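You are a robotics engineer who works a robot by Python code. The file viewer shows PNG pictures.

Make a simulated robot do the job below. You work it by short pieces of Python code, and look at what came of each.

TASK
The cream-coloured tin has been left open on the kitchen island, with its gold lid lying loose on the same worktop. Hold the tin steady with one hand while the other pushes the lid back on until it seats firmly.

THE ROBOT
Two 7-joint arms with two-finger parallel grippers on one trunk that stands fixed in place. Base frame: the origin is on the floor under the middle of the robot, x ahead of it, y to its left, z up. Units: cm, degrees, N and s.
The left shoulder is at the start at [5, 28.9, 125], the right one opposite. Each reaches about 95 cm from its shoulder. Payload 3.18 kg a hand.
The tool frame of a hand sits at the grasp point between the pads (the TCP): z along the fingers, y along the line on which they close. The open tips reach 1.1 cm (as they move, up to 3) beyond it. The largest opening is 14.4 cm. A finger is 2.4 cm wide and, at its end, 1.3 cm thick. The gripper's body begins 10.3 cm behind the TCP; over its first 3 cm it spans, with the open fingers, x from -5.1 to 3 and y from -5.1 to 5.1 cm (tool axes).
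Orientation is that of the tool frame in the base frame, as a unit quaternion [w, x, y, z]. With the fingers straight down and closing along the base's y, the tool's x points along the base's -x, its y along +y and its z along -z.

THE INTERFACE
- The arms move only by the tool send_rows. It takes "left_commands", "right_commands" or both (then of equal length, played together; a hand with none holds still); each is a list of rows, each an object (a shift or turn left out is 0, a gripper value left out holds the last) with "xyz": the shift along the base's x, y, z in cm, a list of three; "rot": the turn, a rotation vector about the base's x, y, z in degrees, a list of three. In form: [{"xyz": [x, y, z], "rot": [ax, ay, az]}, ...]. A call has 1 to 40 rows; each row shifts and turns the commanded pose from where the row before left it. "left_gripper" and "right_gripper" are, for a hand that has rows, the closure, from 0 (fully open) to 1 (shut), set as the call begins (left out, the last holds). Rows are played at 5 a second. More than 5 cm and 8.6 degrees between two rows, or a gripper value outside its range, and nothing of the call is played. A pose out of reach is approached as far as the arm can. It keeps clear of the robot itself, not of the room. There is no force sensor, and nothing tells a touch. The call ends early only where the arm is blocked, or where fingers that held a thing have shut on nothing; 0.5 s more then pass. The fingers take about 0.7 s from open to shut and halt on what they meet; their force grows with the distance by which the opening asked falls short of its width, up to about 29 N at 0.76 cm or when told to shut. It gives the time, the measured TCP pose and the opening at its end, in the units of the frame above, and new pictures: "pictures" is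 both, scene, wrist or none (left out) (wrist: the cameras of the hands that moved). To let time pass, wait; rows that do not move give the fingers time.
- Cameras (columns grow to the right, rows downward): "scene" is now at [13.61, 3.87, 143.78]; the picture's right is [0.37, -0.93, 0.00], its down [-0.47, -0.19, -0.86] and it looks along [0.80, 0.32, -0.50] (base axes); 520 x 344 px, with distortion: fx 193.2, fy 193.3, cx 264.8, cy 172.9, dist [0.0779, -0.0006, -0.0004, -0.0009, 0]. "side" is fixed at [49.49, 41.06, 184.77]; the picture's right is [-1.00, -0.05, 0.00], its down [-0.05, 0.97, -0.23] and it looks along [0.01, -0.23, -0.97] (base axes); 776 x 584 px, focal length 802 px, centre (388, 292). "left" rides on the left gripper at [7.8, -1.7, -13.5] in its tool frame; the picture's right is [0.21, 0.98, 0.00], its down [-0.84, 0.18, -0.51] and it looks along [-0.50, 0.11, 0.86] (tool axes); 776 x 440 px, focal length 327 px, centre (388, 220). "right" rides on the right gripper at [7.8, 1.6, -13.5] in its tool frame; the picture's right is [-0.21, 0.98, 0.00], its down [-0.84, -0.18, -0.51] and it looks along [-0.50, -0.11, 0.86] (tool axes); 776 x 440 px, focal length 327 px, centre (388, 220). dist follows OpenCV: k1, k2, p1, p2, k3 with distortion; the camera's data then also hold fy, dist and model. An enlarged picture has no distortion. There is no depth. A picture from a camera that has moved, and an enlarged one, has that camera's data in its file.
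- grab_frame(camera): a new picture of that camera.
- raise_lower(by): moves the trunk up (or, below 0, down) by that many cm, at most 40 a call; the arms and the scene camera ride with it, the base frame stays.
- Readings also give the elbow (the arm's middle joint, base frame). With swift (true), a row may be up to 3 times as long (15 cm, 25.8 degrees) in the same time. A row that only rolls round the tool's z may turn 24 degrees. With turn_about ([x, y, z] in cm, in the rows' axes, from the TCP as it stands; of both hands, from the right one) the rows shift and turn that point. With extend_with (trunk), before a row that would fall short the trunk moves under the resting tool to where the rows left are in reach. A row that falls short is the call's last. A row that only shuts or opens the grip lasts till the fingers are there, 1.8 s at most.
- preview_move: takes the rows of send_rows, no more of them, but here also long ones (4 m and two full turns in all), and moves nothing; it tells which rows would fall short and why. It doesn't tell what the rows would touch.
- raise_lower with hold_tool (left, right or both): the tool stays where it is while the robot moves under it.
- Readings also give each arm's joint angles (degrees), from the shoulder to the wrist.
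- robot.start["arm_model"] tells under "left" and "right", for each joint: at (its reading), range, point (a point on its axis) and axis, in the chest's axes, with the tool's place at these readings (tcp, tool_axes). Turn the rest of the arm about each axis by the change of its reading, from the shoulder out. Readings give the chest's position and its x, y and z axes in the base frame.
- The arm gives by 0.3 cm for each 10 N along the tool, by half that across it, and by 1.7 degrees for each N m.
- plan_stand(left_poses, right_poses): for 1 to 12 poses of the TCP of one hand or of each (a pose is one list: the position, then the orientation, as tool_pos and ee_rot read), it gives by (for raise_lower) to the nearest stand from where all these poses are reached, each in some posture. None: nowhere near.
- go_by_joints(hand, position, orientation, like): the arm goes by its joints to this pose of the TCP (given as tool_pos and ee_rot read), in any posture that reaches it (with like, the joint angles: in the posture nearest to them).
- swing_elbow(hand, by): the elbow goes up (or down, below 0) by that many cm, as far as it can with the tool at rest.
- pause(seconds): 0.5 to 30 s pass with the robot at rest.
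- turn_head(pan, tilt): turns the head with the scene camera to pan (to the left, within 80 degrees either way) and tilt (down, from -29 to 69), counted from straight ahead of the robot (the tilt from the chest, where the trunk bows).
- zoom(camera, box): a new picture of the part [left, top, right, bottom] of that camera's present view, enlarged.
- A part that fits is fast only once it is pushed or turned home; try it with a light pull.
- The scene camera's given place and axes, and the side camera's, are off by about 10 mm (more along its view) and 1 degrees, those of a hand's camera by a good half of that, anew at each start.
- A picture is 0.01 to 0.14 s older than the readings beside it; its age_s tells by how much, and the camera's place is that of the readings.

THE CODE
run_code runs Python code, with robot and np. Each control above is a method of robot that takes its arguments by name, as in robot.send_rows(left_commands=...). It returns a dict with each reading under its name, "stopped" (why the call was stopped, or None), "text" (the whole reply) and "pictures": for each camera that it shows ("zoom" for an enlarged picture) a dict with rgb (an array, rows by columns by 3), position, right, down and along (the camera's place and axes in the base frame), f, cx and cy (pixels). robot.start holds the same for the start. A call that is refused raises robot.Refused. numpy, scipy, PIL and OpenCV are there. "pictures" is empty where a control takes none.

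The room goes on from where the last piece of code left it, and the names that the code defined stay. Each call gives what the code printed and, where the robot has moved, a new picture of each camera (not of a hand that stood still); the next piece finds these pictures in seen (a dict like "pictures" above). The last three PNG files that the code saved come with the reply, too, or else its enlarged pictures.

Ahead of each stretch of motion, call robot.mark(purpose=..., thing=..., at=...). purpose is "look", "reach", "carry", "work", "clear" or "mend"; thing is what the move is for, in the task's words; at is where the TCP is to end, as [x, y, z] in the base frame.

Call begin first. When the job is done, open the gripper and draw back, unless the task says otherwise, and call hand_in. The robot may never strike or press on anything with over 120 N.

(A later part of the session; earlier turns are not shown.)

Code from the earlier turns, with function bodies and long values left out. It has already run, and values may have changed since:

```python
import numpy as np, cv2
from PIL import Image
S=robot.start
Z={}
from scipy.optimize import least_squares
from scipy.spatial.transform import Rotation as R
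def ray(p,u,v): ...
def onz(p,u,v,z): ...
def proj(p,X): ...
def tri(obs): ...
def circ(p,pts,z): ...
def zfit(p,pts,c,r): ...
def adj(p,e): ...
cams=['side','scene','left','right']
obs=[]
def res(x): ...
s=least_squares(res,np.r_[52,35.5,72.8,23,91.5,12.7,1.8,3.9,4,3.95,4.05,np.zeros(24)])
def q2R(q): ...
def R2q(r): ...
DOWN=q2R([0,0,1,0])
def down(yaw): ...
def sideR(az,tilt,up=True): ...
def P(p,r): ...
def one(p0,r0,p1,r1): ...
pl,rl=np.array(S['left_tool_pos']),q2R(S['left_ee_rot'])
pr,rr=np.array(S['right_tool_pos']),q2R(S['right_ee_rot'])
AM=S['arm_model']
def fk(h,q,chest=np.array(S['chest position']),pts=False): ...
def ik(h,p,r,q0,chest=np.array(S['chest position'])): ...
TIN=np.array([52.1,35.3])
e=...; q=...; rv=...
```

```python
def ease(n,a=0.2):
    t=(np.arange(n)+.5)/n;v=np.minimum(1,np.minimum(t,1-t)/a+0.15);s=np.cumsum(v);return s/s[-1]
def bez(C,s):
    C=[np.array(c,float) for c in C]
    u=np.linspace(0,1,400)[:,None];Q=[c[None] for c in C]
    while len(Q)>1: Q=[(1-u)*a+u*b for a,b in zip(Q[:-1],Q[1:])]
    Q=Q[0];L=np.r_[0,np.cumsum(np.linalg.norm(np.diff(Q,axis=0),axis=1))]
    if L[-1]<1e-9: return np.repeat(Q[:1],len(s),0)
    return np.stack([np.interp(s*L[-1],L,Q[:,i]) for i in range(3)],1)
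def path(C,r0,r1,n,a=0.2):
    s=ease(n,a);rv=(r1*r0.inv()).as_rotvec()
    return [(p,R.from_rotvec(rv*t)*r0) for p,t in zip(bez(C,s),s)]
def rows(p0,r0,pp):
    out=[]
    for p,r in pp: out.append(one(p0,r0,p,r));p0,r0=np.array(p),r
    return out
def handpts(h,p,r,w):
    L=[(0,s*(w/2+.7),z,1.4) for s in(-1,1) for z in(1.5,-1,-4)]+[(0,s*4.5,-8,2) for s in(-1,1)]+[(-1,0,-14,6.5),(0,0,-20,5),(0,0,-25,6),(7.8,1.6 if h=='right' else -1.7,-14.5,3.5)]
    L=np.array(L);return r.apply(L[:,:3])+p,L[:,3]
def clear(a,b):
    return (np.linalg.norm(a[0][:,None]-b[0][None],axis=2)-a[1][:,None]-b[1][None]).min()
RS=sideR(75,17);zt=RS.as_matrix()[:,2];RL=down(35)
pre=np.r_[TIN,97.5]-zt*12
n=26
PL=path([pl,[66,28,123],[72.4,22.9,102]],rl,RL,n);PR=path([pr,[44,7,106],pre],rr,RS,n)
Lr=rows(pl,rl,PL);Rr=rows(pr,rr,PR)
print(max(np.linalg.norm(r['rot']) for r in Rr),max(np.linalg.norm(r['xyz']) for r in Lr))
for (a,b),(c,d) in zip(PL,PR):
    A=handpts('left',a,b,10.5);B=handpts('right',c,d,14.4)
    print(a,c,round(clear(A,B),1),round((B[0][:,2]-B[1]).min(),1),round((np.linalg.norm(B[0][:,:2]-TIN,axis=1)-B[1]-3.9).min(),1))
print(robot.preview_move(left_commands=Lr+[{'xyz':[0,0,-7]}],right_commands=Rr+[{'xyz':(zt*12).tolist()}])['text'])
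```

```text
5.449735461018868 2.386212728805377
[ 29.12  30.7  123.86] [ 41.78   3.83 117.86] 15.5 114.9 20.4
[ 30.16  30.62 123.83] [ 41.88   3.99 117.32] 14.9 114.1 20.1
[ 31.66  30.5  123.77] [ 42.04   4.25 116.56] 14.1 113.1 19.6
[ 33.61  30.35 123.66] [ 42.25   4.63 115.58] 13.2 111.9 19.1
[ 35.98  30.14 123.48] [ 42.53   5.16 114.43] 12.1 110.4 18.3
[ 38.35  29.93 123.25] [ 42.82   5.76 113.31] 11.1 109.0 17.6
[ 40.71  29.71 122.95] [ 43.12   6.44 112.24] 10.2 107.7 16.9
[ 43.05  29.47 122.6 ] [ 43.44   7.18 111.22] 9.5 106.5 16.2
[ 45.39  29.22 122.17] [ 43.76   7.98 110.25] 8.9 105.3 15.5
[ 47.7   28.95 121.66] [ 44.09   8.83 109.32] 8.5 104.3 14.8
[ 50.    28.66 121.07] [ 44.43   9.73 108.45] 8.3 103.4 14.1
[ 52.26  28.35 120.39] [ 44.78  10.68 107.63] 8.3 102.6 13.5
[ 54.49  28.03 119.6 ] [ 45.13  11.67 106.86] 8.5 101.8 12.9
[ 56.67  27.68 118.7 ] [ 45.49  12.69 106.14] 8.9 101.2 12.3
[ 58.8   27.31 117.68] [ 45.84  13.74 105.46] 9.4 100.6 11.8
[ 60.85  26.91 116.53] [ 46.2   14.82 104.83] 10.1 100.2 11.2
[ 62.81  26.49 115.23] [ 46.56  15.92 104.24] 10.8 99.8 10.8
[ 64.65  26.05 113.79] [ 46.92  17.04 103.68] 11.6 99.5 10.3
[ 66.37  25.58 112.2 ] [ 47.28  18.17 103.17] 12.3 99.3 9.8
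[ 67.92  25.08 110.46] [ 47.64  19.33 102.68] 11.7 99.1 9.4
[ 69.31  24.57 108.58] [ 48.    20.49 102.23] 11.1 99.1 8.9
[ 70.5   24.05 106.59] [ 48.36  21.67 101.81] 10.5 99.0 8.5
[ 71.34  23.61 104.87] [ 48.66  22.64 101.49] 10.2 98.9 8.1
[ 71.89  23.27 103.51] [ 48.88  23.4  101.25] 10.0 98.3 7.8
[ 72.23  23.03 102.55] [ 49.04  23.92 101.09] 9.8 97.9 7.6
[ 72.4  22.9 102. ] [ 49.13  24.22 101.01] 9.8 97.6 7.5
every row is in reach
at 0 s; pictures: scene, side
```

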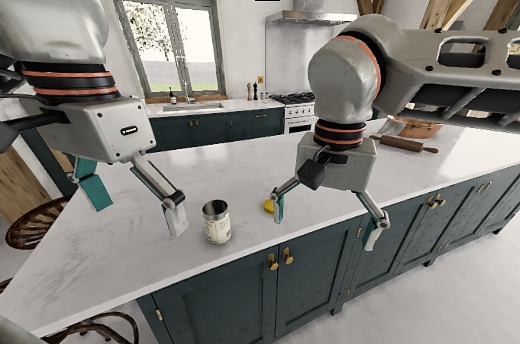

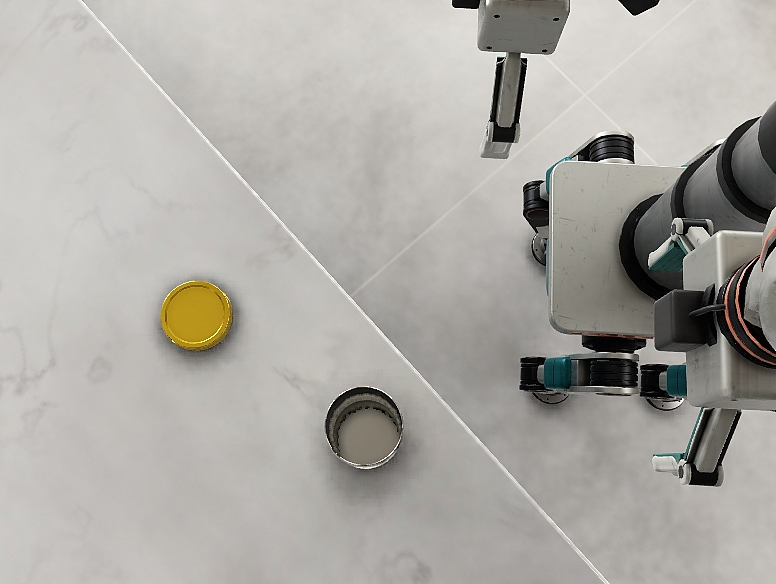

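```python
n=22
PL=path([pl,[66,28,123],[72.4,22.9,102]],rl,RL,n);PR=path([pr,[44,7,106],pre],rr,RS,n)
Lr=rows(pl,rl,PL);Rr=rows(pr,rr,PR)
robot.mark(purpose='reach',thing='gold lid (left hand) and cream-coloured tin (right hand)',at=[72.4,22.9,102])
A1=robot.send_rows(left_commands=Lr,right_commands=Rr,left_gripper=0.3,right_gripper=0.2)
print(A1['text'])
```

```text
t: 5.0
left_tool_pos: [72.55, 22.83, 101.83]
left_ee_rot: [-0.001, -0.3, 0.954, 0.003]
left_width: 10.04
left_joint angles: [91.8, 13.9, -90.2, 39.7, -125.6, 112.0, -155.8]
left_elbow: [41.28, 34.48, 126.17]
right_tool_pos: [49.23, 24.4, 100.99]
right_ee_rot: [-0.362, 0.637, 0.489, 0.473]
right_width: 11.49
right_joint angles: [34.7, -0.2, -53.8, 97.0, -146.1, 51.6, -29.6]
right_elbow: [27.13, -26.15, 95.66]
left joints allow a turn about the tool's z of: [20.0, -340.0]
right joints allow a turn about the tool's z of: [10.0, -220.0]
trunk travel left (down, up): [-32.9, 4.1]
chest position: [2.96, -0.04, 124.89]
chest axes: [[1.0, 0.0, -0.0007], [0.0, 1.0, 0.0], [0.0007, 0.0, 1.0]]
head pan, tilt: [21.9, 30.3]
at 5 s; pictures: scene, right, left, side
```

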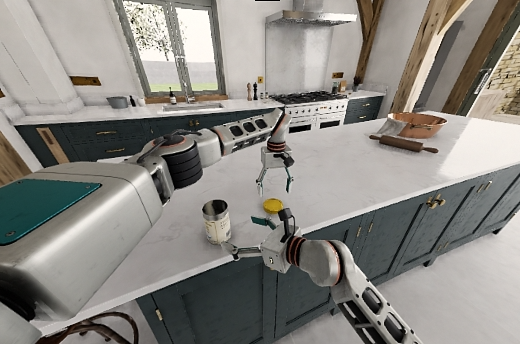

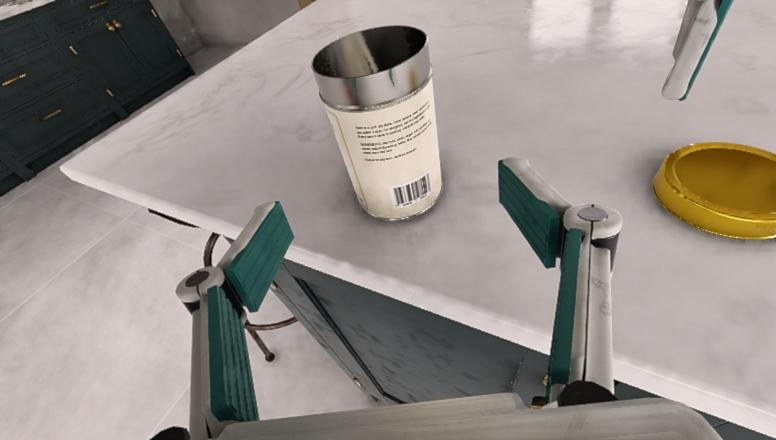

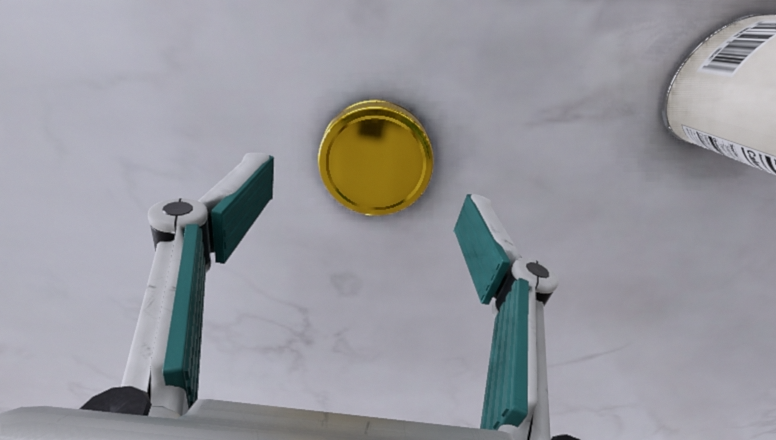

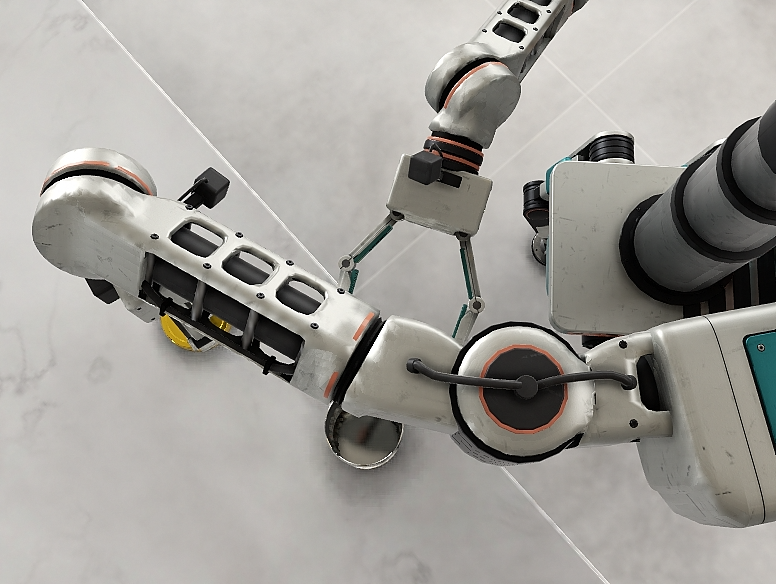

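```python
def zm(name,cam,box):
    r=robot.zoom(camera=cam,box=box);Z[name]=r['pictures']['zoom'];return r
r=zm('left_lid1','left',[262,92,492,222]);print(r['text'])
zm('right_tin1','right',[190,15,570,230])
zm('right_lid1','right',[456,70,776,251])
seen1=dict(seen)
for k in ['left_lid1','right_tin1','right_lid1']: print(k,{a:(b if a!='rgb' else b.shape) for a,b in Z[k].items()})
```

```text
3.37 times; it has an f, cx and cy of its own
left_lid1 {'position': array([ 67.15,  16.99, 115.18]), 'right': array([-0.73,  0.68,  0.  ]), 'down': array([0.59, 0.63, 0.51]), 'along': array([ 0.34,  0.37, -0.86]), 'f': 1103.4, 'cx': 425.1, 'cy': 432.6, 'age_s': 0.032, 'rgb': (440, 776, 3)}
right_tin1 {'position': array([ 48.15,  13.49, 112.32]), 'right': array([ 0.93, -0.31, -0.2 ]), 'down': array([-0.36, -0.66, -0.66]), 'along': array([ 0.07,  0.69, -0.72]), 'f': 667.9, 'cx': 404.3, 'cy': 419.1, 'age_s': 0.029, 'rgb': (440, 776, 3)}
right_lid1 {'position': array([ 48.15,  13.49, 112.32]), 'right': array([ 0.93, -0.31, -0.2 ]), 'down': array([-0.36, -0.66, -0.66]), 'along': array([ 0.07,  0.69, -0.72]), 'f': 793.1, 'cx': -164.9, 'cy': 364.3, 'age_s': 0.029, 'rgb': (440, 776, 3)}
at 5 s; pictures: 037_zoom.png, 038_zoom.png, 039_zoom.png
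```

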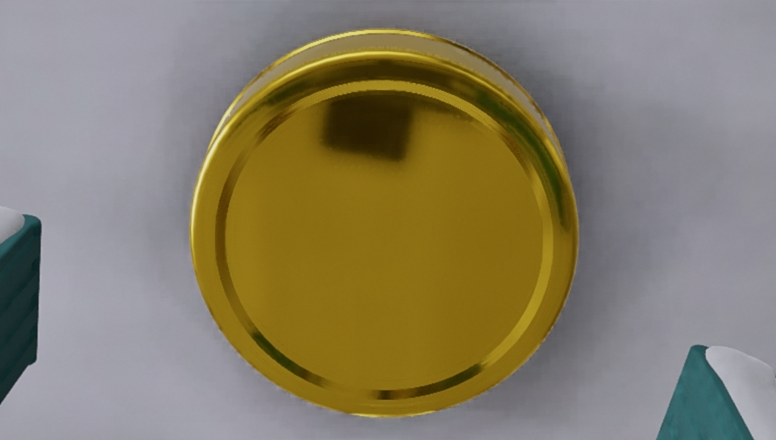

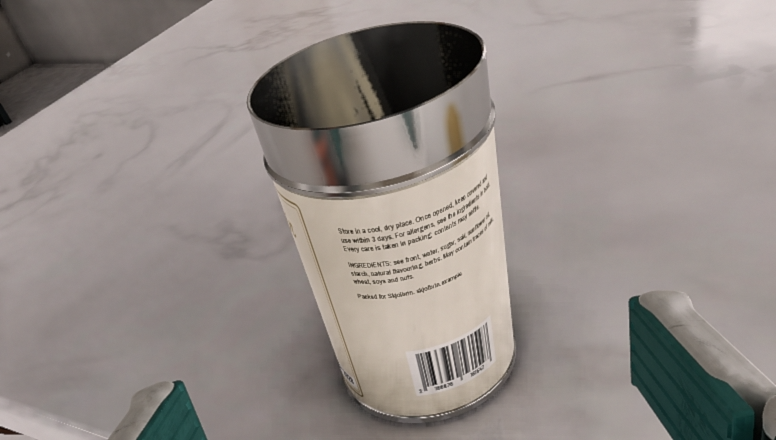

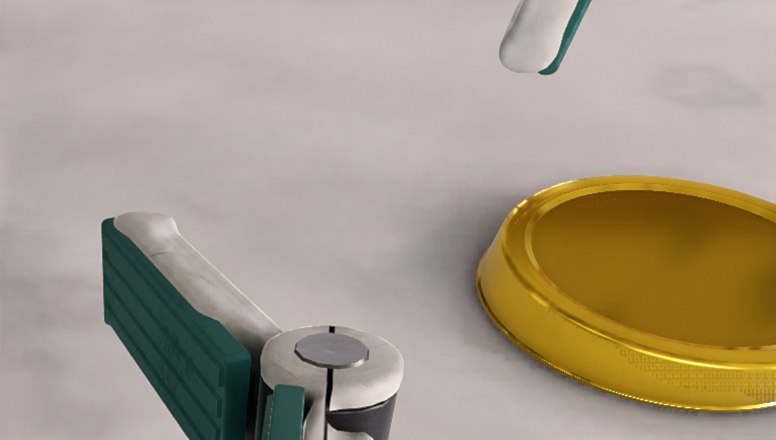

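```python
zm('left_f1','left',[195,135,535,328])
zm('right_f1','right',[215,135,575,339])
zm('scene_1','scene',[190,165,320,251])
```

```text
at 5 s; pictures: 040_zoom.png, 041_zoom.png, 042_zoom.png
```

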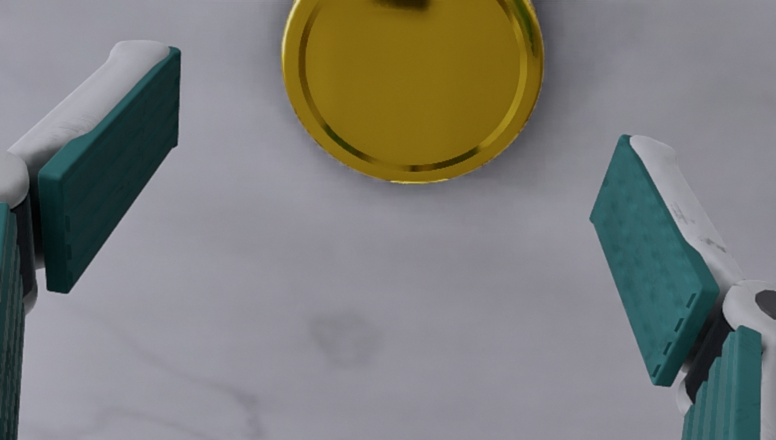

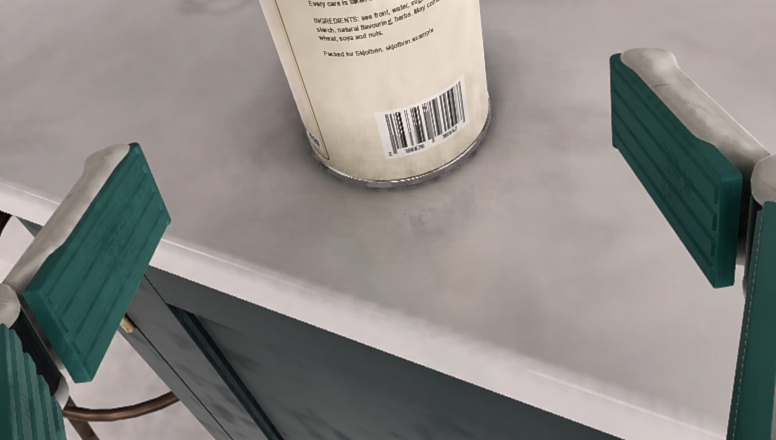

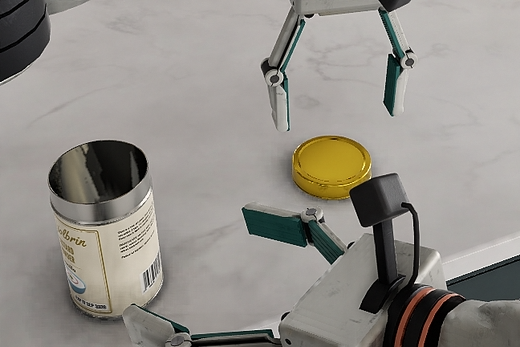

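```python
def pose(A,h): return np.array(A[h+'_tool_pos']),q2R(A[h+'_ee_rot'])
Z['left_0']=S['pictures']['left'];Z['right_0']=S['pictures']['right']
ST={k:S for k in Z}
for k in ['left_lid1','right_tin1','right_lid1','left_f1','right_f1','scene_1']: ST[k]=A1
def adjc(p,e):
    B=np.c_[p['right'],p['down'],p['along']]
    return adj(p,np.r_[B@e[:3],B@e[3:]])
obs2=obs+[('left_lid1','lidtop',[(190,235),(578,240),(385,417),(240,358),(530,360),(203,170),(568,178),(300,401),(470,399)]),
('left_lid1','lidbot',[(385,28),(300,48),(470,47),(240,97),(535,105)]),
('right_tin1','tinrim',[(248,104),(275,66),(340,35),(420,21),(470,30),(486,52),(455,88),(390,117),(320,129),(270,123)]),
('right_tin1','tinbot',[(365,411),(410,424),(460,416),(500,390),(517,362)]),
('right_lid1','lidbot',[(476,285),(500,332),(560,373),(640,400),(740,411)]),
('right_lid1','lidtop',[(540,190),(620,175),(700,181),(770,200)]),
('scene_1','tinrim',[(48,180),(60,155),(100,139),(135,146),(149,164),(130,193),(90,204),(60,198)]),
('scene_1','lidbot',[(293,178),(310,196),(335,200)]),
('scene_1','lidtop',[(333,135),(305,143),(360,144)])]
# pad corners: (picture, hand, sx, sy, base?, u, v)
pads=[]
for k,h,L in [('left_0','left',[(1,-1,0,216,157),(-1,-1,0,219,201.5),(1,1,0,514,214.5),(-1,1,0,496.5,250.5),(-1,-1,1,142,277.5),(-1,1,1,544,337)]),
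('right_0','right',[(1,-1,0,247,215.5),(-1,-1,0,264.5,251.5),(1,1,0,536,163),(-1,1,0,535,206.5),(-1,-1,1,214,335.5),(-1,1,1,601,279.5)]),
('left_f1','left',[(1,-1,0,181,48),(-1,-1,0,178,146),(-1,-1,1,68,294),(1,1,0,622,134),(-1,1,0,589,220),(-1,1,1,653,385)]),
('right_f1','right',[(1,-1,0,138,141),(-1,-1,0,172,222),(-1,-1,1,92,382),(1,1,0,611,54),(-1,1,0,613,146),(-1,1,1,715,287)]),
('right_lid1','left',[(1,1,0,556,73)]),('scene_1','left',[(1,1,0,289,130),(1,-1,0,390,117)]),('scene_1','right',[(1,1,0,242,208),(-1,1,0,249,233)])]:
    pads+=[(k,h)+l for l in L]
def ztip(w,L,y0,zt0): return zt0+np.sqrt(L*L-(w/2-y0)**2)-np.sqrt(L*L-(7.2-y0)**2)
def res2(x,show=False):
    tx,ty,lx,ly,z0,ht,hl,rt,rl_,rtb,rlb,a,Lp,L,y0,zt0,dw=x[:17];E=x[17:].reshape(4,6)
    G={'tinrim':(tx,ty,z0+ht,rt),'tinbot':(tx,ty,z0+.05,rtb),'lidtop':(lx,ly,z0+hl,rl_),'lidbot':(lx,ly,z0+.05,rlb)}
    r=[];C={}
    def cam(k):
        if k not in C: C[k]=adjc(Z[k],E[cams.index(k.split('_')[0])])
        return C[k]
    for k,g,pts in obs2:
        p=cam(k);c=G[g]
        d=[(np.linalg.norm(onz(p,u,v,c[2])[:2]-c[:2])-c[3]) for u,v in pts]
        if show: print(k,g,np.array(d))
        r+=[v/0.08 for v in d]
    for k,h,sx,sy,b,u,v in pads:
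        p=cam(k);A=ST[k];pp,rr_=pose(A,h);w=A[h+'_width']
        X=pp+rr_.apply([sx*a,sy*(w/2+dw),ztip(w,L,y0,zt0)-b*Lp])
        d=(proj(p,X)[0]-[u,v])/p['f']*((X-p['position'])@p['along'])
        if show: print(k,h,sx,sy,b,d)
        r+=list(d/(0.04 if k.startswith(h) else 0.1))
    for i,s_ in enumerate([1,1,.55,.55]): r+=list(E[i]/(s_*0.65))
    r+=[(rtb-rt-0.1)/0.1,(rlb-rl_-0.05)/0.08,(a-1.2)/.1,(L-7)/2,(y0-2)/2,(zt0-1.1)/.08,dw/.05]
    return np.array(r)
s2=least_squares(res2,np.r_[s.x[:11],1.2,5.5,7,2,1.1,0,np.zeros(24)],loss='soft_l1')
res2(s2.x,True)
print(s2.x[:17],s2.cost);print(s2.x[17:].reshape(4,6));print(np.sqrt(np.diag(np.linalg.inv(s2.jac.T@s2.jac)))[:17])
print([(w,round(ztip(w,*s2.x[13:16]),2)) for w in [0,2,4,6,8,10,12,14.4]])
```

```text
side_tin tinrim [-0.01  0.01  0.02  0.01  0.01  0.   -0.02  0.02]
scene tinrim [-0.01 -0.09 -0.02  0.05  0.04  0.05]
left_tin tinrim [-0.01 -0.01 -0.   -0.11 -0.09 -0.04]
right_tin tinrim [-0.02  0.08  0.05 -0.02 -0.02 -0.09  0.01  0.09  0.06]
side_lid lidtop [-0.   -0.02  0.01 -0.01 -0.01 -0.05]
left_lid lidtop [-0.04  0.05 -0.02  0.03 -0.   -0.09]
right_lid lidtop [ 0.03 -0.07 -0.02  0.02 -0.1   0.05]
left_tin tinbot [ 0.03  0.02 -0.04]
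right_tin tinbot [-0.06 -0.03 -0.1   0.  ]
scene tinbot [-0.06 -0.05  0.09]
left_lid lidbot [-0.01  0.   -0.09  0.04]
right_lid lidbot [ 0.   -0.08  0.02 -0.   -0.02]
side_lid lidbot [ 0.01 -0.   -0.09]
left_lid1 lidtop [ 0.01 -0.01 -0.02  0.05  0.04 -0.02 -0.01  0.06 -0.03]
left_lid1 lidbot [ 0.02  0.01  0.05 -0.02 -0.02]
right_tin1 tinrim [-0.01 -0.05  0.01  0.03 -0.05 -0.01 -0.02 -0.   -0.02 -0.06]
right_tin1 tinbot [0.04 0.02 0.02 0.02 0.08]
right_lid1 lidbot [ 0.08  0.11  0.05 -0.05 -0.02]
right_lid1 lidtop [0.05 0.01 0.04 0.05]
scene_1 tinrim [-0.01  0.14  0.17 -0.06  0.03  0.09 -0.01  0.02]
scene_1 lidbot [-0.03  0.08 -0.01]
scene_1 lidtop [ 0.13 -0.13 -0.01]
left_0 left 1 -1 0 [-0.03  0.01]
left_0 left -1 -1 0 [-0.05 -0.01]
left_0 left 1 1 0 [-0.01 -0.02]
left_0 left -1 1 0 [-0. -0.]
left_0 left -1 -1 1 [0.07 0.07]
left_0 left -1 1 1 [-0.19  0.02]
right_0 right 1 -1 0 [-0.05 -0.04]
right_0 right -1 -1 0 [-0.05 -0.04]
right_0 right 1 1 0 [ 0.02 -0.08]
right_0 right -1 1 0 [-0.   -0.11]
right_0 right -1 -1 1 [0.11 0.04]
right_0 right -1 1 1 [-0.1   0.04]
left_f1 left 1 -1 0 [-0.01 -0.  ]
left_f1 left -1 -1 0 [-0.01 -0.12]
left_f1 left -1 -1 1 [0.12 0.02]
left_f1 left 1 1 0 [ 0.07 -0.  ]
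left_f1 left -1 1 0 [ 0.12 -0.1 ]
left_f1 left -1 1 1 [-0.04  0.  ]
right_f1 right 1 -1 0 [0.02 0.07]
right_f1 right -1 -1 0 [-0.04 -0.06]
right_f1 right -1 -1 1 [0.12 0.01]
right_f1 right 1 1 0 [0.03 0.05]
right_f1 right -1 1 0 [ 0.05 -0.08]
right_f1 right -1 1 1 [-0.1   0.07]
right_lid1 left 1 1 0 [-0.01 -0.08]
scene_1 left 1 1 0 [ 0.05 -0.01]
scene_1 left 1 -1 0 [ 0.18 -0.11]
scene_1 right 1 1 0 [-0.04  0.12]
scene_1 right -1 1 0 [-0.01  0.07]
[52.31 35.84 72.9  23.45 92.   12.65  1.74  3.86  4.01  3.94  4.07  1.16  5.75  2.48  5.06  0.92  0.08] 70.61324727652786
[[-0.23  0.01  0.12 -0.13  0.07  0.12]
 [ 0.04 -0.9  -0.29  0.15  0.4   0.12]
 [ 0.84  0.2  -0.07 -0.49  0.23  0.16]
 [-0.36 -0.23 -0.07 -0.35  0.52 -0.5 ]]
[0.04 0.05 0.05 0.04 0.07 0.06 0.06 0.02 0.02 0.04 0.04 0.02 0.05 0.57 0.34 0.06 0.03]
code13:26: RuntimeWarning: invalid value encountered in sqrt
  def ztip(w,L,y0,zt0): return zt0+np.sqrt(L*L-(w/2-y0)**2)-np.sqrt(L*L-(7.2-y0)**2)
[(0, np.float64(nan)), (2, np.float64(nan)), (4, np.float64(nan)), (6, np.float64(1.04)), (8, np.float64(1.9)), (10, np.float64(2.14)), (12, np.float64(1.96)), (14.4, np.float64(0.92))]
at 5 s; pictures: none, as the robot has not moved
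```

```python
kn=[('left_0','left',-1,73.5,217.5),('left_0','left',1,610.5,304.5),('right_0','right',-1,146.5,302.5),('right_0','right',1,660,221.5),
('left_1','left',-1,178,208),('left_1','left',1,538,269),('right_1','right',-1,198,279),('right_1','right',1,593,213),('right_lid1','right',1,331.5,349),
('scene_1','left',1,273,78),('scene_1','left',-1,410,63),('scene_1','right',1,311,212),('scene_1','right',-1,177,340)]
Z['left_1']=seen1['left'];Z['right_1']=seen1['right'];Z['side_1']=seen1['side']
for k in['left_1','right_1','side_1']:ST[k]=A1
kn+=[('side_1','right',1,346,263.5),('side_1','right',-1,476,305)]
def res3(x,show=False):
    tx,ty,lx,ly,z0,ht,hl,rt,rl_,rtb,rlb,a,Lp,z10,z11,zt0,dw,db,xk,dk,Lk,sw=x[:22];E=x[22:].reshape(4,6)
    G={'tinrim':(tx,ty,z0+ht,rt),'tinbot':(tx,ty,z0+.05,rtb),'lidtop':(lx,ly,z0+hl,rl_),'lidbot':(lx,ly,z0+.05,rlb)}
    r=[];C={}
    zt_=lambda w: zt0 if w>14 else z11 if w>11 else z10
    def cam(k):
        if k not in C: C[k]=adjc(Z[k],E[cams.index(k.split('_')[0])])
        return C[k]
    for k,g,pts in obs2:
        p=cam(k);c=G[g]
        d=[(np.linalg.norm(onz(p,u,v,c[2])[:2]-c[:2])-c[3]) for u,v in pts]
        r+=[v/0.08 for v in d]
    F=[(k,h,[sx*a,sy*(ST[k][h+'_width']/2+sw*(ST[k][h+'_width']-10)+dw+b*db),zt_(ST[k][h+'_width'])-b*Lp],u,v) for k,h,sx,sy,b,u,v in pads]
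    F+=[(k,h,[xk,sy*(ST[k][h+'_width']/2+sw*(ST[k][h+'_width']-10)+dk),zt_(ST[k][h+'_width'])-Lk],u,v) for k,h,sy,u,v in kn]
    for k,h,X,u,v in F:
        p=cam(k);pp,rr_=pose(ST[k],h);X=pp+rr_.apply(X)
        d=(proj(p,X)[0]-[u,v])/p['f']*((X-p['position'])@p['along'])
        if show: print(k,h,d)
        r+=list(d/(0.04 if k.startswith(h) else 0.12))
    for i,s_ in enumerate([1,1,.55,.55]): r+=list(E[i]/(s_*0.65))
    r+=[(rtb-rt-0.1)/0.1,(rlb-rl_-0.05)/0.08,(a-1.2)/.1,(zt0-1.1)/.1,dw/.1,sw/.02]
    return np.array(r)
s3=least_squares(res3,np.r_[s2.x[:13],2.3,2,1.1,0,.1,1.3,1,6.5,0,s2.x[17:]],loss='soft_l1')
res3(s3.x,True)
print(s3.x[:22],s3.cost);print(s3.x[22:].reshape(4,6));print(np.sqrt(np.diag(np.linalg.inv(s3.jac.T@s3.jac)))[:22])
```

```text
left_0 left [-0.01  0.01]
left_0 left [-0.03  0.06]
left_0 left [-0.03 -0.03]
left_0 left [-0.04  0.05]
left_0 left [-0.03  0.02]
left_0 left [-0.11 -0.01]
right_0 right [-0.04 -0.06]
right_0 right [-0.01  0.  ]
right_0 right [-0.   -0.08]
right_0 right [-0.02 -0.05]
right_0 right [ 0.02 -0.  ]
right_0 right [ 0.   -0.01]
left_f1 left [0.02 0.01]
left_f1 left [ 0.02 -0.03]
left_f1 left [-0. -0.]
left_f1 left [ 0.03 -0.01]
left_f1 left [ 0.07 -0.03]
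left_f1 left [0.06 0.  ]
right_f1 right [0.03 0.05]
right_f1 right [ 0.   -0.01]
right_f1 right [ 0.02 -0.01]
right_f1 right [-0.    0.05]
right_f1 right [ 0.01 -0.  ]
right_f1 right [0.01 0.03]
right_lid1 left [-0.   -0.05]
scene_1 left [0.06 0.01]
scene_1 left [ 0.11 -0.1 ]
scene_1 right [-0.05  0.11]
scene_1 right [0.   0.12]
left_0 left [-0.01 -0.01]
left_0 left [-0.03 -0.01]
right_0 right [-0.05  0.02]
right_0 right [ 0.03 -0.03]
left_1 left [ 0.02 -0.01]
left_1 left [0.04 0.01]
right_1 right [ 0.02 -0.02]
right_1 right [-0.02  0.05]
right_lid1 right [-0.01  0.02]
scene_1 left [0.18 0.07]
scene_1 left [-0.01 -0.09]
scene_1 right [-0.01  0.01]
scene_1 right [-0.    0.06]
side_1 right [-0.08  0.05]
side_1 right [0.08 0.03]
[52.29 35.81 72.86 23.41 92.06 12.64  1.75  3.86  4.01  3.96  4.06  1.2   5.63  2.11  1.98  0.89  0.05  0.2   1.33  1.44  6.08  0.01] 48.83580153051739
[[-0.18 -0.01  0.11 -0.12  0.05  0.18]
 [ 0.1  -0.83 -0.4   0.22  0.38  0.17]
 [ 0.86  0.17 -0.12 -0.54  0.19  0.2 ]
 [-0.33 -0.24 -0.16 -0.41  0.44 -0.55]]
[0.04 0.05 0.05 0.04 0.07 0.06 0.05 0.02 0.02 0.04 0.03 0.02 0.04 0.05 0.05 0.05 0.03 0.03 0.05 0.05 0.08 0.01]
at 5 s; pictures: none, as the robot has not moved
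```

```python
E=s3.x[22:].reshape(4,6)
def cal(p,c): return adjc(p,E[cams.index(c)])
TIN=s3.x[:2].copy();LID=s3.x[2:4].copy();Z0=s3.x[4]
pl1,rl1=pose(A1,'left');pr1,rr1=pose(A1,'right')
print(np.degrees((RL*rl1.inv()).as_rotvec()),np.degrees((RS*rr1.inv()).as_rotvec()))
half=lambda r,g,k=.7: R.from_rotvec((r*g.inv()).as_rotvec()*k)*g
gl=np.r_[LID,95.1];gr=np.r_[TIN,97.5]
n=9
a,b=half(rl1,RL),half(rr1,RS)
Lr=rows(pl1,a,path([pl1,gl+[0,0,4],gl],a,RL,n,.3));Rr=rows(pr1,b,path([pr1,gr-zt*7,gr],b,RS,n,.3))
robot.mark(purpose='reach',thing='gold lid (left hand) and cream-coloured tin (right hand)',at=gl.tolist())
A2=robot.send_rows(left_commands=Lr,right_commands=Rr)
print(A2['text'])
zm('left_2','left',[215,125,555,318]);zm('right_2','right',[150,0,650,283]);zm('scene_2','scene',[190,175,310,255])
```

```text
[-0.29 -0.21  0.09] [-0.1   0.11  0.04]
t: 8.2
left_tool_pos: [72.7, 23.41, 95.22]
left_ee_rot: [0.001, -0.3, 0.954, -0.001]
left_width: 10.04
left_joint angles: [85.0, 14.2, -86.3, 39.2, -128.5, 106.0, -153.8]
left_elbow: [41.1, 34.76, 121.78]
right_tool_pos: [52.24, 35.66, 97.32]
right_ee_rot: [-0.363, 0.636, 0.489, 0.474]
right_width: 11.49
right_joint angles: [59.5, -9.9, -84.2, 67.7, -131.6, 17.5, 1.1]
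right_elbow: [35.44, -19.6, 107.37]
left joints allow a turn about the tool's z of: [20.0, -330.0]
right joints allow a turn about the tool's z of: [0.0, -230.0]
trunk travel left (down, up): [-32.9, 4.1]
chest position: [3.07, 0.02, 124.91]
chest axes: [[1.0, 0.0, -0.001], [0.0, 1.0, 0.0], [0.001, 0.0, 1.0]]
head pan, tilt: [21.9, 30.3]
at 8 s; pictures: scene, right, left, side, 044_zoom.png, 045_zoom.png, 046_zoom.png
```

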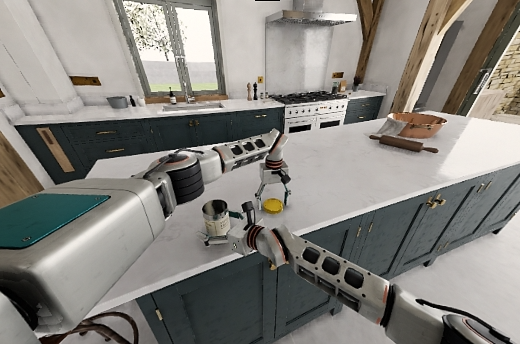

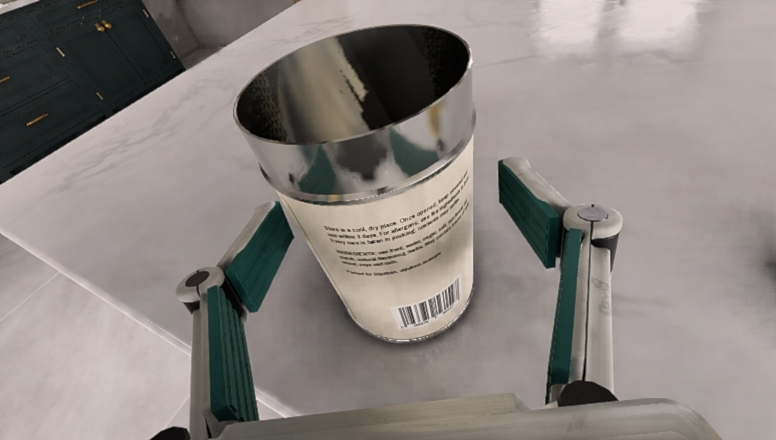

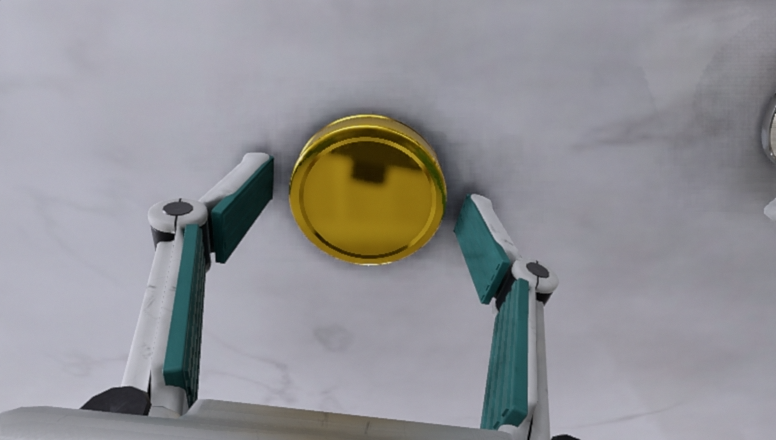

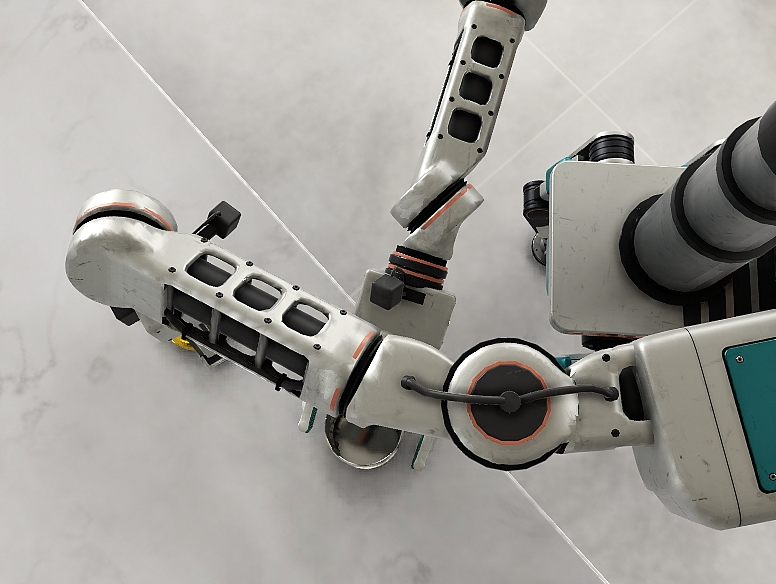

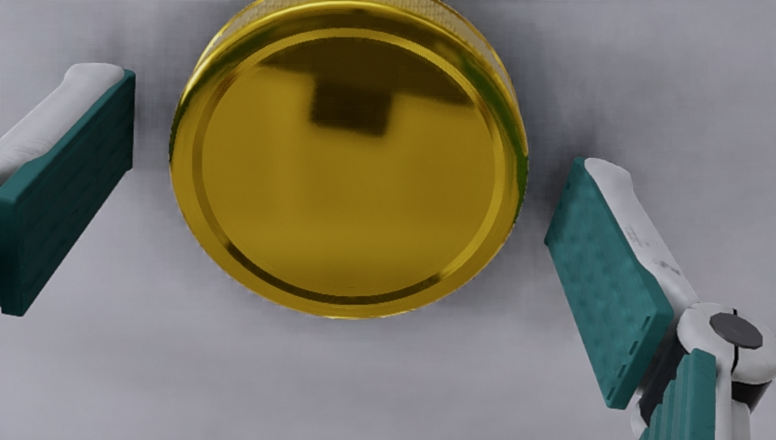

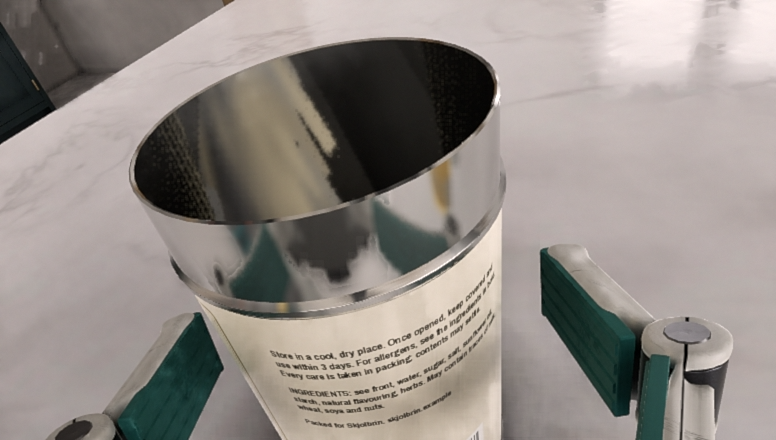

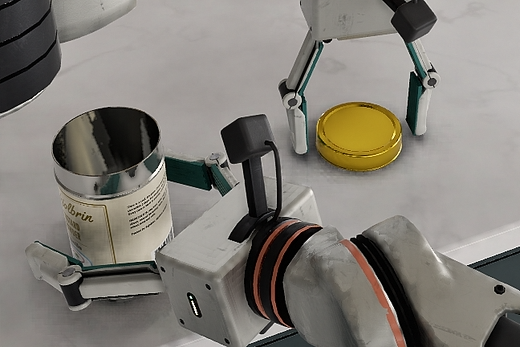

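```python
def circ3(p,pts,r,z0):
    f=lambda x:[np.linalg.norm(onz(p,u,v,x[2])[:2]-x[:2])-r for u,v in pts]
    c=circ(p,pts,z0);s=least_squares(f,[c[0],c[1],z0]);return s.x,np.abs(s.fun).max()
def intool(A,h,X):
    p,r=pose(A,h);return r.inv().apply(np.array(X)-p)
c,e=circ3(cal(Z['left_2'],'left'),[(168,160),(528,170),(350,319),(215,265),(470,278),(185,92),(280,307),(420,306)],4.01,93.8);print(c,e,intool(A2,'left',c))
c,e=circ3(cal(Z['right_2'],'right'),[(129,175),(160,121),(250,65),(390,37),(465,48),(500,88),(460,145),(350,203),(230,226),(160,212)],3.86,104.7);print(c,e,intool(A2,'right',np.r_[c[:2],97.4]))
p=cal(Z['scene_2'],'scene');pp,r_=pose(A2,'left')
for z in [2.1,2.4]:print(proj(p,pp+r_.apply([[1.2,5.07,z],[1.2,-5.07,z]])))
print(circ3(p,[(316,145),(335,165),(362,171),(390,163),(403,143)],4.06,92.1))
```

```text
[72.87 23.33 93.85] 0.04706040941319767 [-0.09 -0.16  1.38]
[ 52.37  35.82 104.79] 0.10109914002166853 [0.13 0.08 0.16]
[[308.78 151.82]
 [413.93 135.09]]
[[308.81 154.33]
 [413.77 137.57]]
(array([71.89, 23.06, 93.17]), np.float64(0.03768198351079732))
at 8 s; pictures: none, as the robot has not moved
```

```python
robot.mark(purpose='reach',thing='gold lid (left hand) and cream-coloured tin (right hand)',at=[72.85,23.35,95.0])
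A3=robot.send_rows(left_commands=[{'xyz':[0.14,-0.07,-0.2]},{},{}],right_commands=[{},{},{}],left_gripper=1,right_gripper=1)
print(A3['text'])
zm('left_3','left',[215,100,555,293]);zm('right_3','right',[150,0,650,283]);zm('scene_3','scene',[190,175,310,255])
```

```text
t: 9.3
left_tool_pos: [72.87, 23.3, 94.9]
left_ee_rot: [0.0, -0.3, 0.954, -0.002]
left_width: 8.4
left_joint angles: [84.9, 13.7, -86.4, 38.3, -128.4, 105.7, -154.0]
left_elbow: [40.67, 34.48, 121.89]
right_tool_pos: [52.24, 35.66, 97.34]
right_ee_rot: [-0.364, 0.638, 0.489, 0.471]
right_width: 7.56
right_joint angles: [59.8, -9.9, -84.3, 67.6, -131.2, 17.6, 1.1]
right_elbow: [35.66, -19.66, 107.4]
left joints allow a turn about the tool's z of: [20.0, -330.0]
right joints allow a turn about the tool's z of: [0.0, -230.0]
trunk travel left (down, up): [-32.9, 4.1]
chest position: [3.05, 0.02, 124.91]
chest axes: [[1.0, 0.0, -0.0009], [0.0, 1.0, 0.0], [0.0009, 0.0, 1.0]]
head pan, tilt: [21.9, 30.3]
at 9 s; pictures: scene, right, left, side, 049_zoom.png, 050_zoom.png, 051_zoom.png
```

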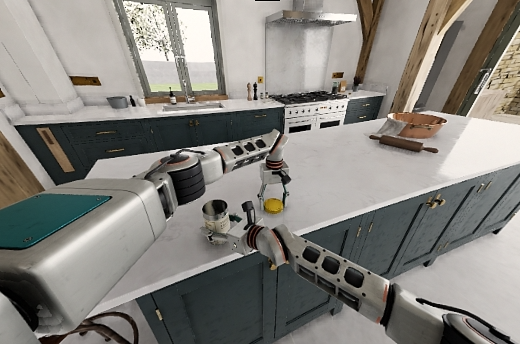

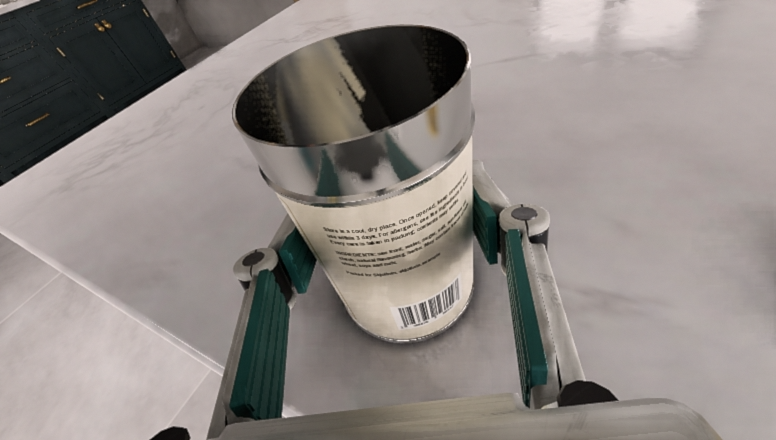

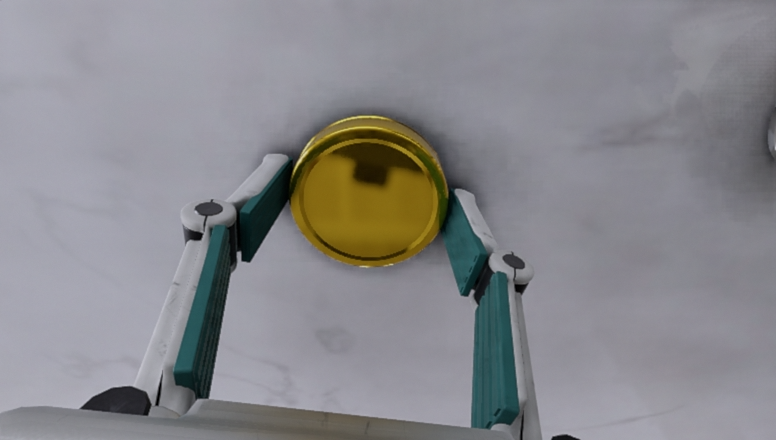

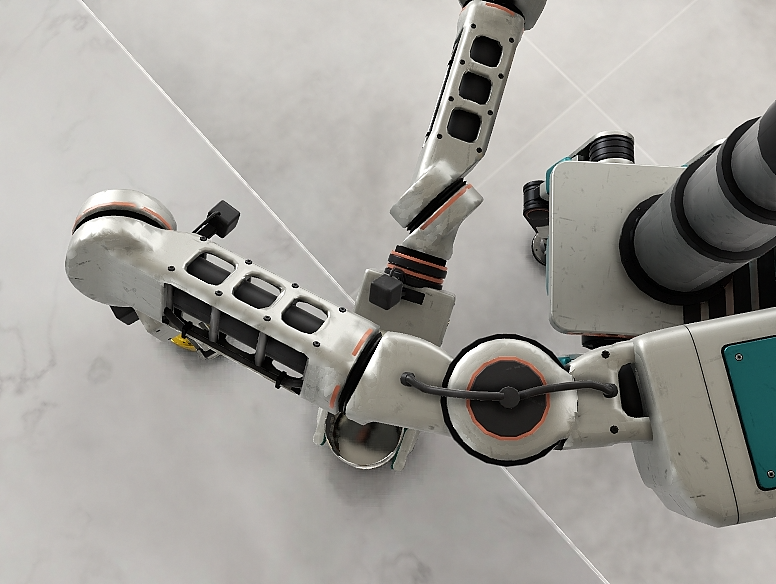

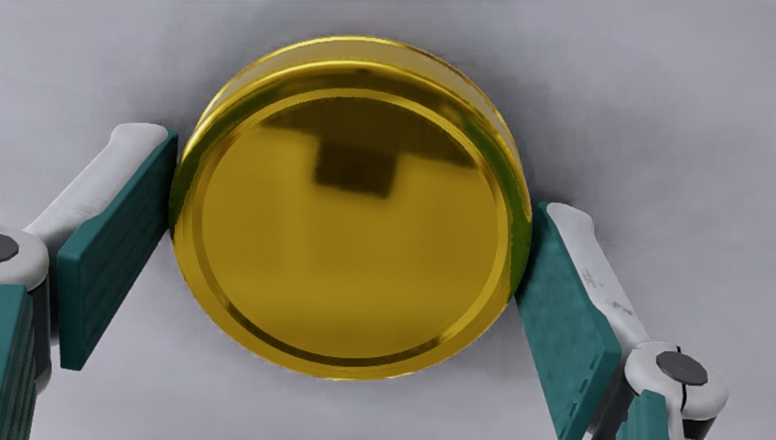

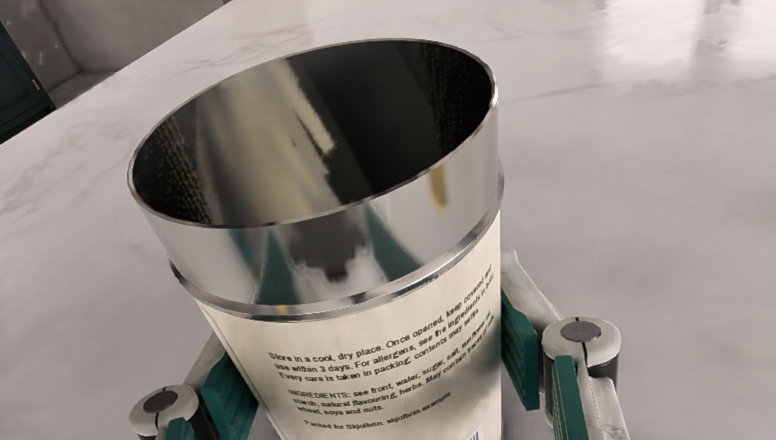

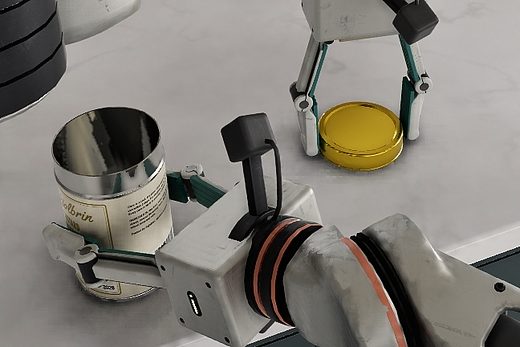

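```python
c,e=circ3(cal(Z['left_3'],'left'),[(169,220),(532,232),(350,381),(215,325),(470,342),(187,150),(280,368),(420,369)],4.01,93.8);print(c,e,intool(A3,'left',c))
pl3,rl3=pose(A3,'left')
hov=np.r_[TIN+[0.02,0.0],109.0]
PL=path([pl3,pl3+[0,0,13],[66,27.5,114],hov+[1,-.6,4],hov],RL,RL,16,.25)
ok=True
for p,r in PL:
    d=np.linalg.norm(p[:2]-TIN);cl=clear(handpts('left',p,r,8.4),handpts('right',*pose(A3,'right'),7.6))
    print(p,round(d,1),round(p[2]-2.9-104.7,1),round(cl,1))
    if d<11 and p[2]-2.9<105.8 or cl<1: ok=False
Lr=rows(pl3,RL,PL)
t=robot.preview_move(left_commands=Lr+[{'xyz':[0,0,-4.8]}])['text'];print(t)
if ok and t.startswith('every'):
    robot.mark(purpose='carry',thing='gold lid',at=hov.tolist())
    A4=robot.send_rows(left_commands=Lr);print(A4['text'])
    zm('left_4','left',[195,75,555,279]);zm('right_4','right',[170,0,570,227]);zm('scene_4','scene',[172,172,262,232])
```

```text
[72.96 23.38 94.04] 0.042803313777536545 [-0.12  0.02  0.86]
[72.86 23.31 95.63] 24.1 -12.0 10.9
[72.8  23.35 97.03] 24.0 -10.6 11.0
[72.57 23.49 99.09] 23.7 -8.5 11.1
[ 71.99  23.83 101.67] 23.1 -5.9 11.2
[ 71.07  24.4  104.11] 22.0 -3.5 10.6
[ 69.78  25.19 106.3 ] 20.5 -1.3 10.1
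[ 68.14  26.18 108.16] 18.5 0.6 9.8
[ 66.24  27.34 109.63] 16.3 2.0 9.5
[ 64.16  28.61 110.7 ] 13.9 3.1 8.7
[ 61.96  29.95 111.4 ] 11.3 3.8 8.1
[ 59.69  31.33 111.75] 8.7 4.1 7.3
[ 57.41  32.71 111.73] 6.0 4.1 5.6
[ 55.16  34.08 111.29] 3.4 3.7 4.5
[ 53.52  35.08 110.53] 1.4 2.9 4.0
[ 52.6   35.63 109.65] 0.4 2.0 4.0
[ 52.31  35.81 109.  ] 0.0 1.4 4.0
every row is in reach
t: 12.9
left_tool_pos: [52.38, 35.76, 109.1]
left_ee_rot: [0.001, -0.3, 0.954, -0.001]
left_width: 8.4
left_joint angles: [98.5, 56.9, -86.5, 102.7, -125.7, 122.9, -141.3]
left_elbow: [27.42, 57.62, 128.3]
right_tool_pos: [52.24, 35.64, 97.34]
right_ee_rot: [-0.364, 0.638, 0.489, 0.471]
right_width: 7.56
right_joint angles: [59.8, -9.9, -84.3, 67.7, -131.2, 17.7, 1.1]
right_elbow: [35.66, -19.66, 107.4]
left joints allow a turn about the tool's z of: [30.0, -330.0]
trunk travel left (down, up): [-32.9, 4.1]
chest position: [3.05, 0.02, 124.89]
chest axes: [[1.0, 0.0, -0.0009], [0.0, 1.0, 0.0], [0.0009, 0.0, 1.0]]
head pan, tilt: [21.9, 30.3]
at 13 s; pictures: scene, left, side, 055_zoom.png, 056_zoom.png, 057_zoom.png
```

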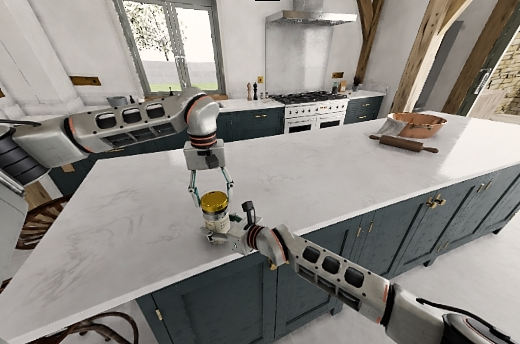

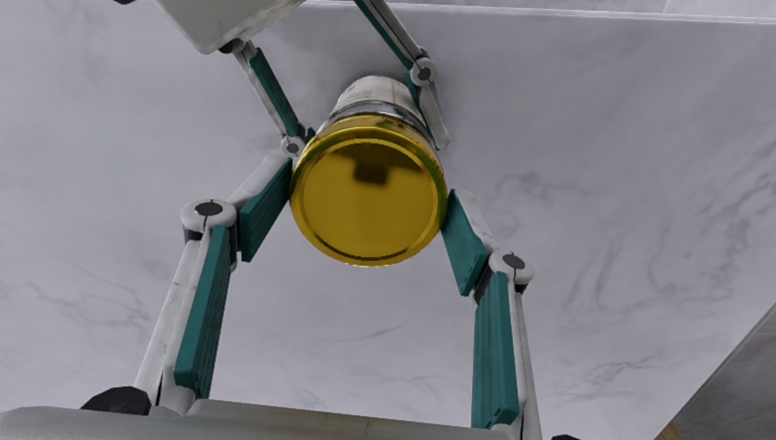

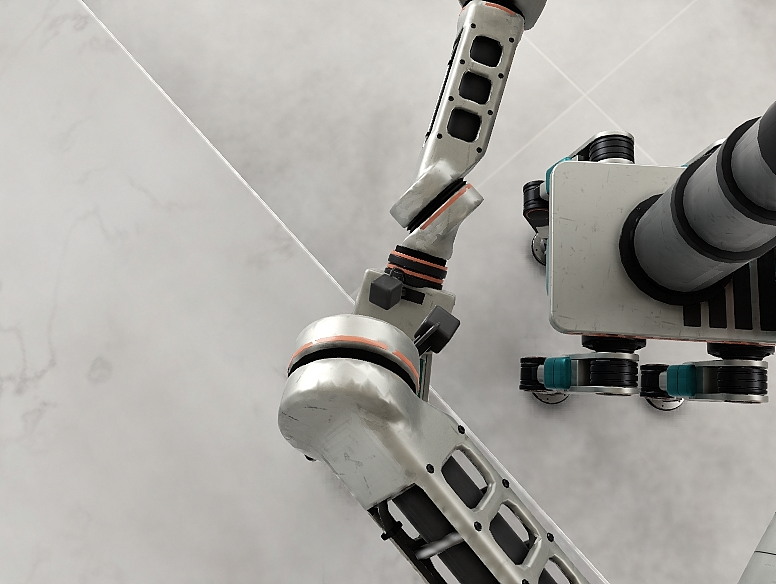

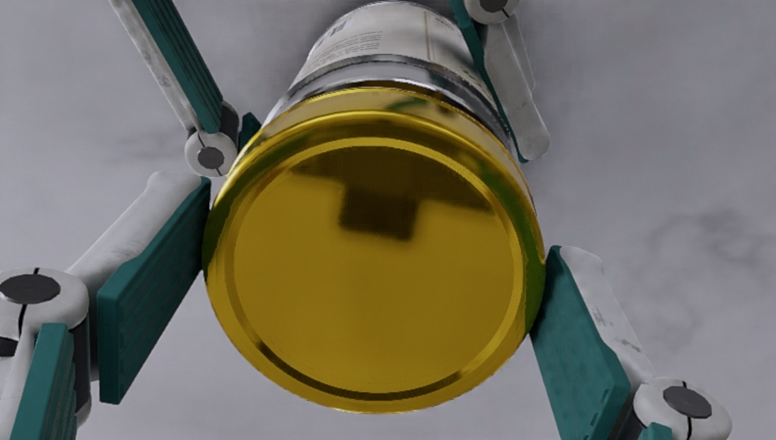

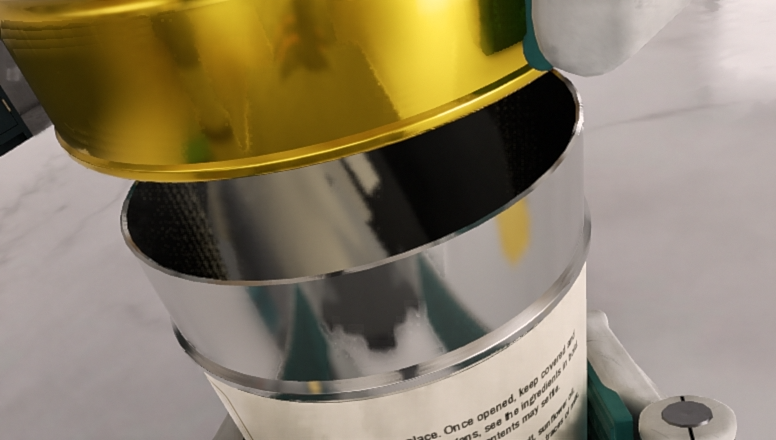

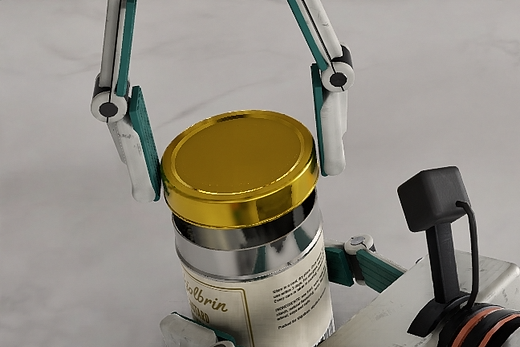

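```python
zm('left_4b','left',[280,65,470,173]);zm('scene_4b','scene',[186,188,246,228]);zm('right_4b','right',[180,0,500,181])
Image.fromarray(Z['left_4b']['rgb']).resize((1552,880),Image.LANCZOS).save('a.png')
Image.fromarray(Z['scene_4b']['rgb']).resize((1560,1041),Image.LANCZOS).save('b.png')
Image.fromarray(Z['right_4']['rgb']).resize((1552,880),Image.LANCZOS).save('c.png')
```

```text
at 13 s; pictures: a.png, b.png, c.png
```

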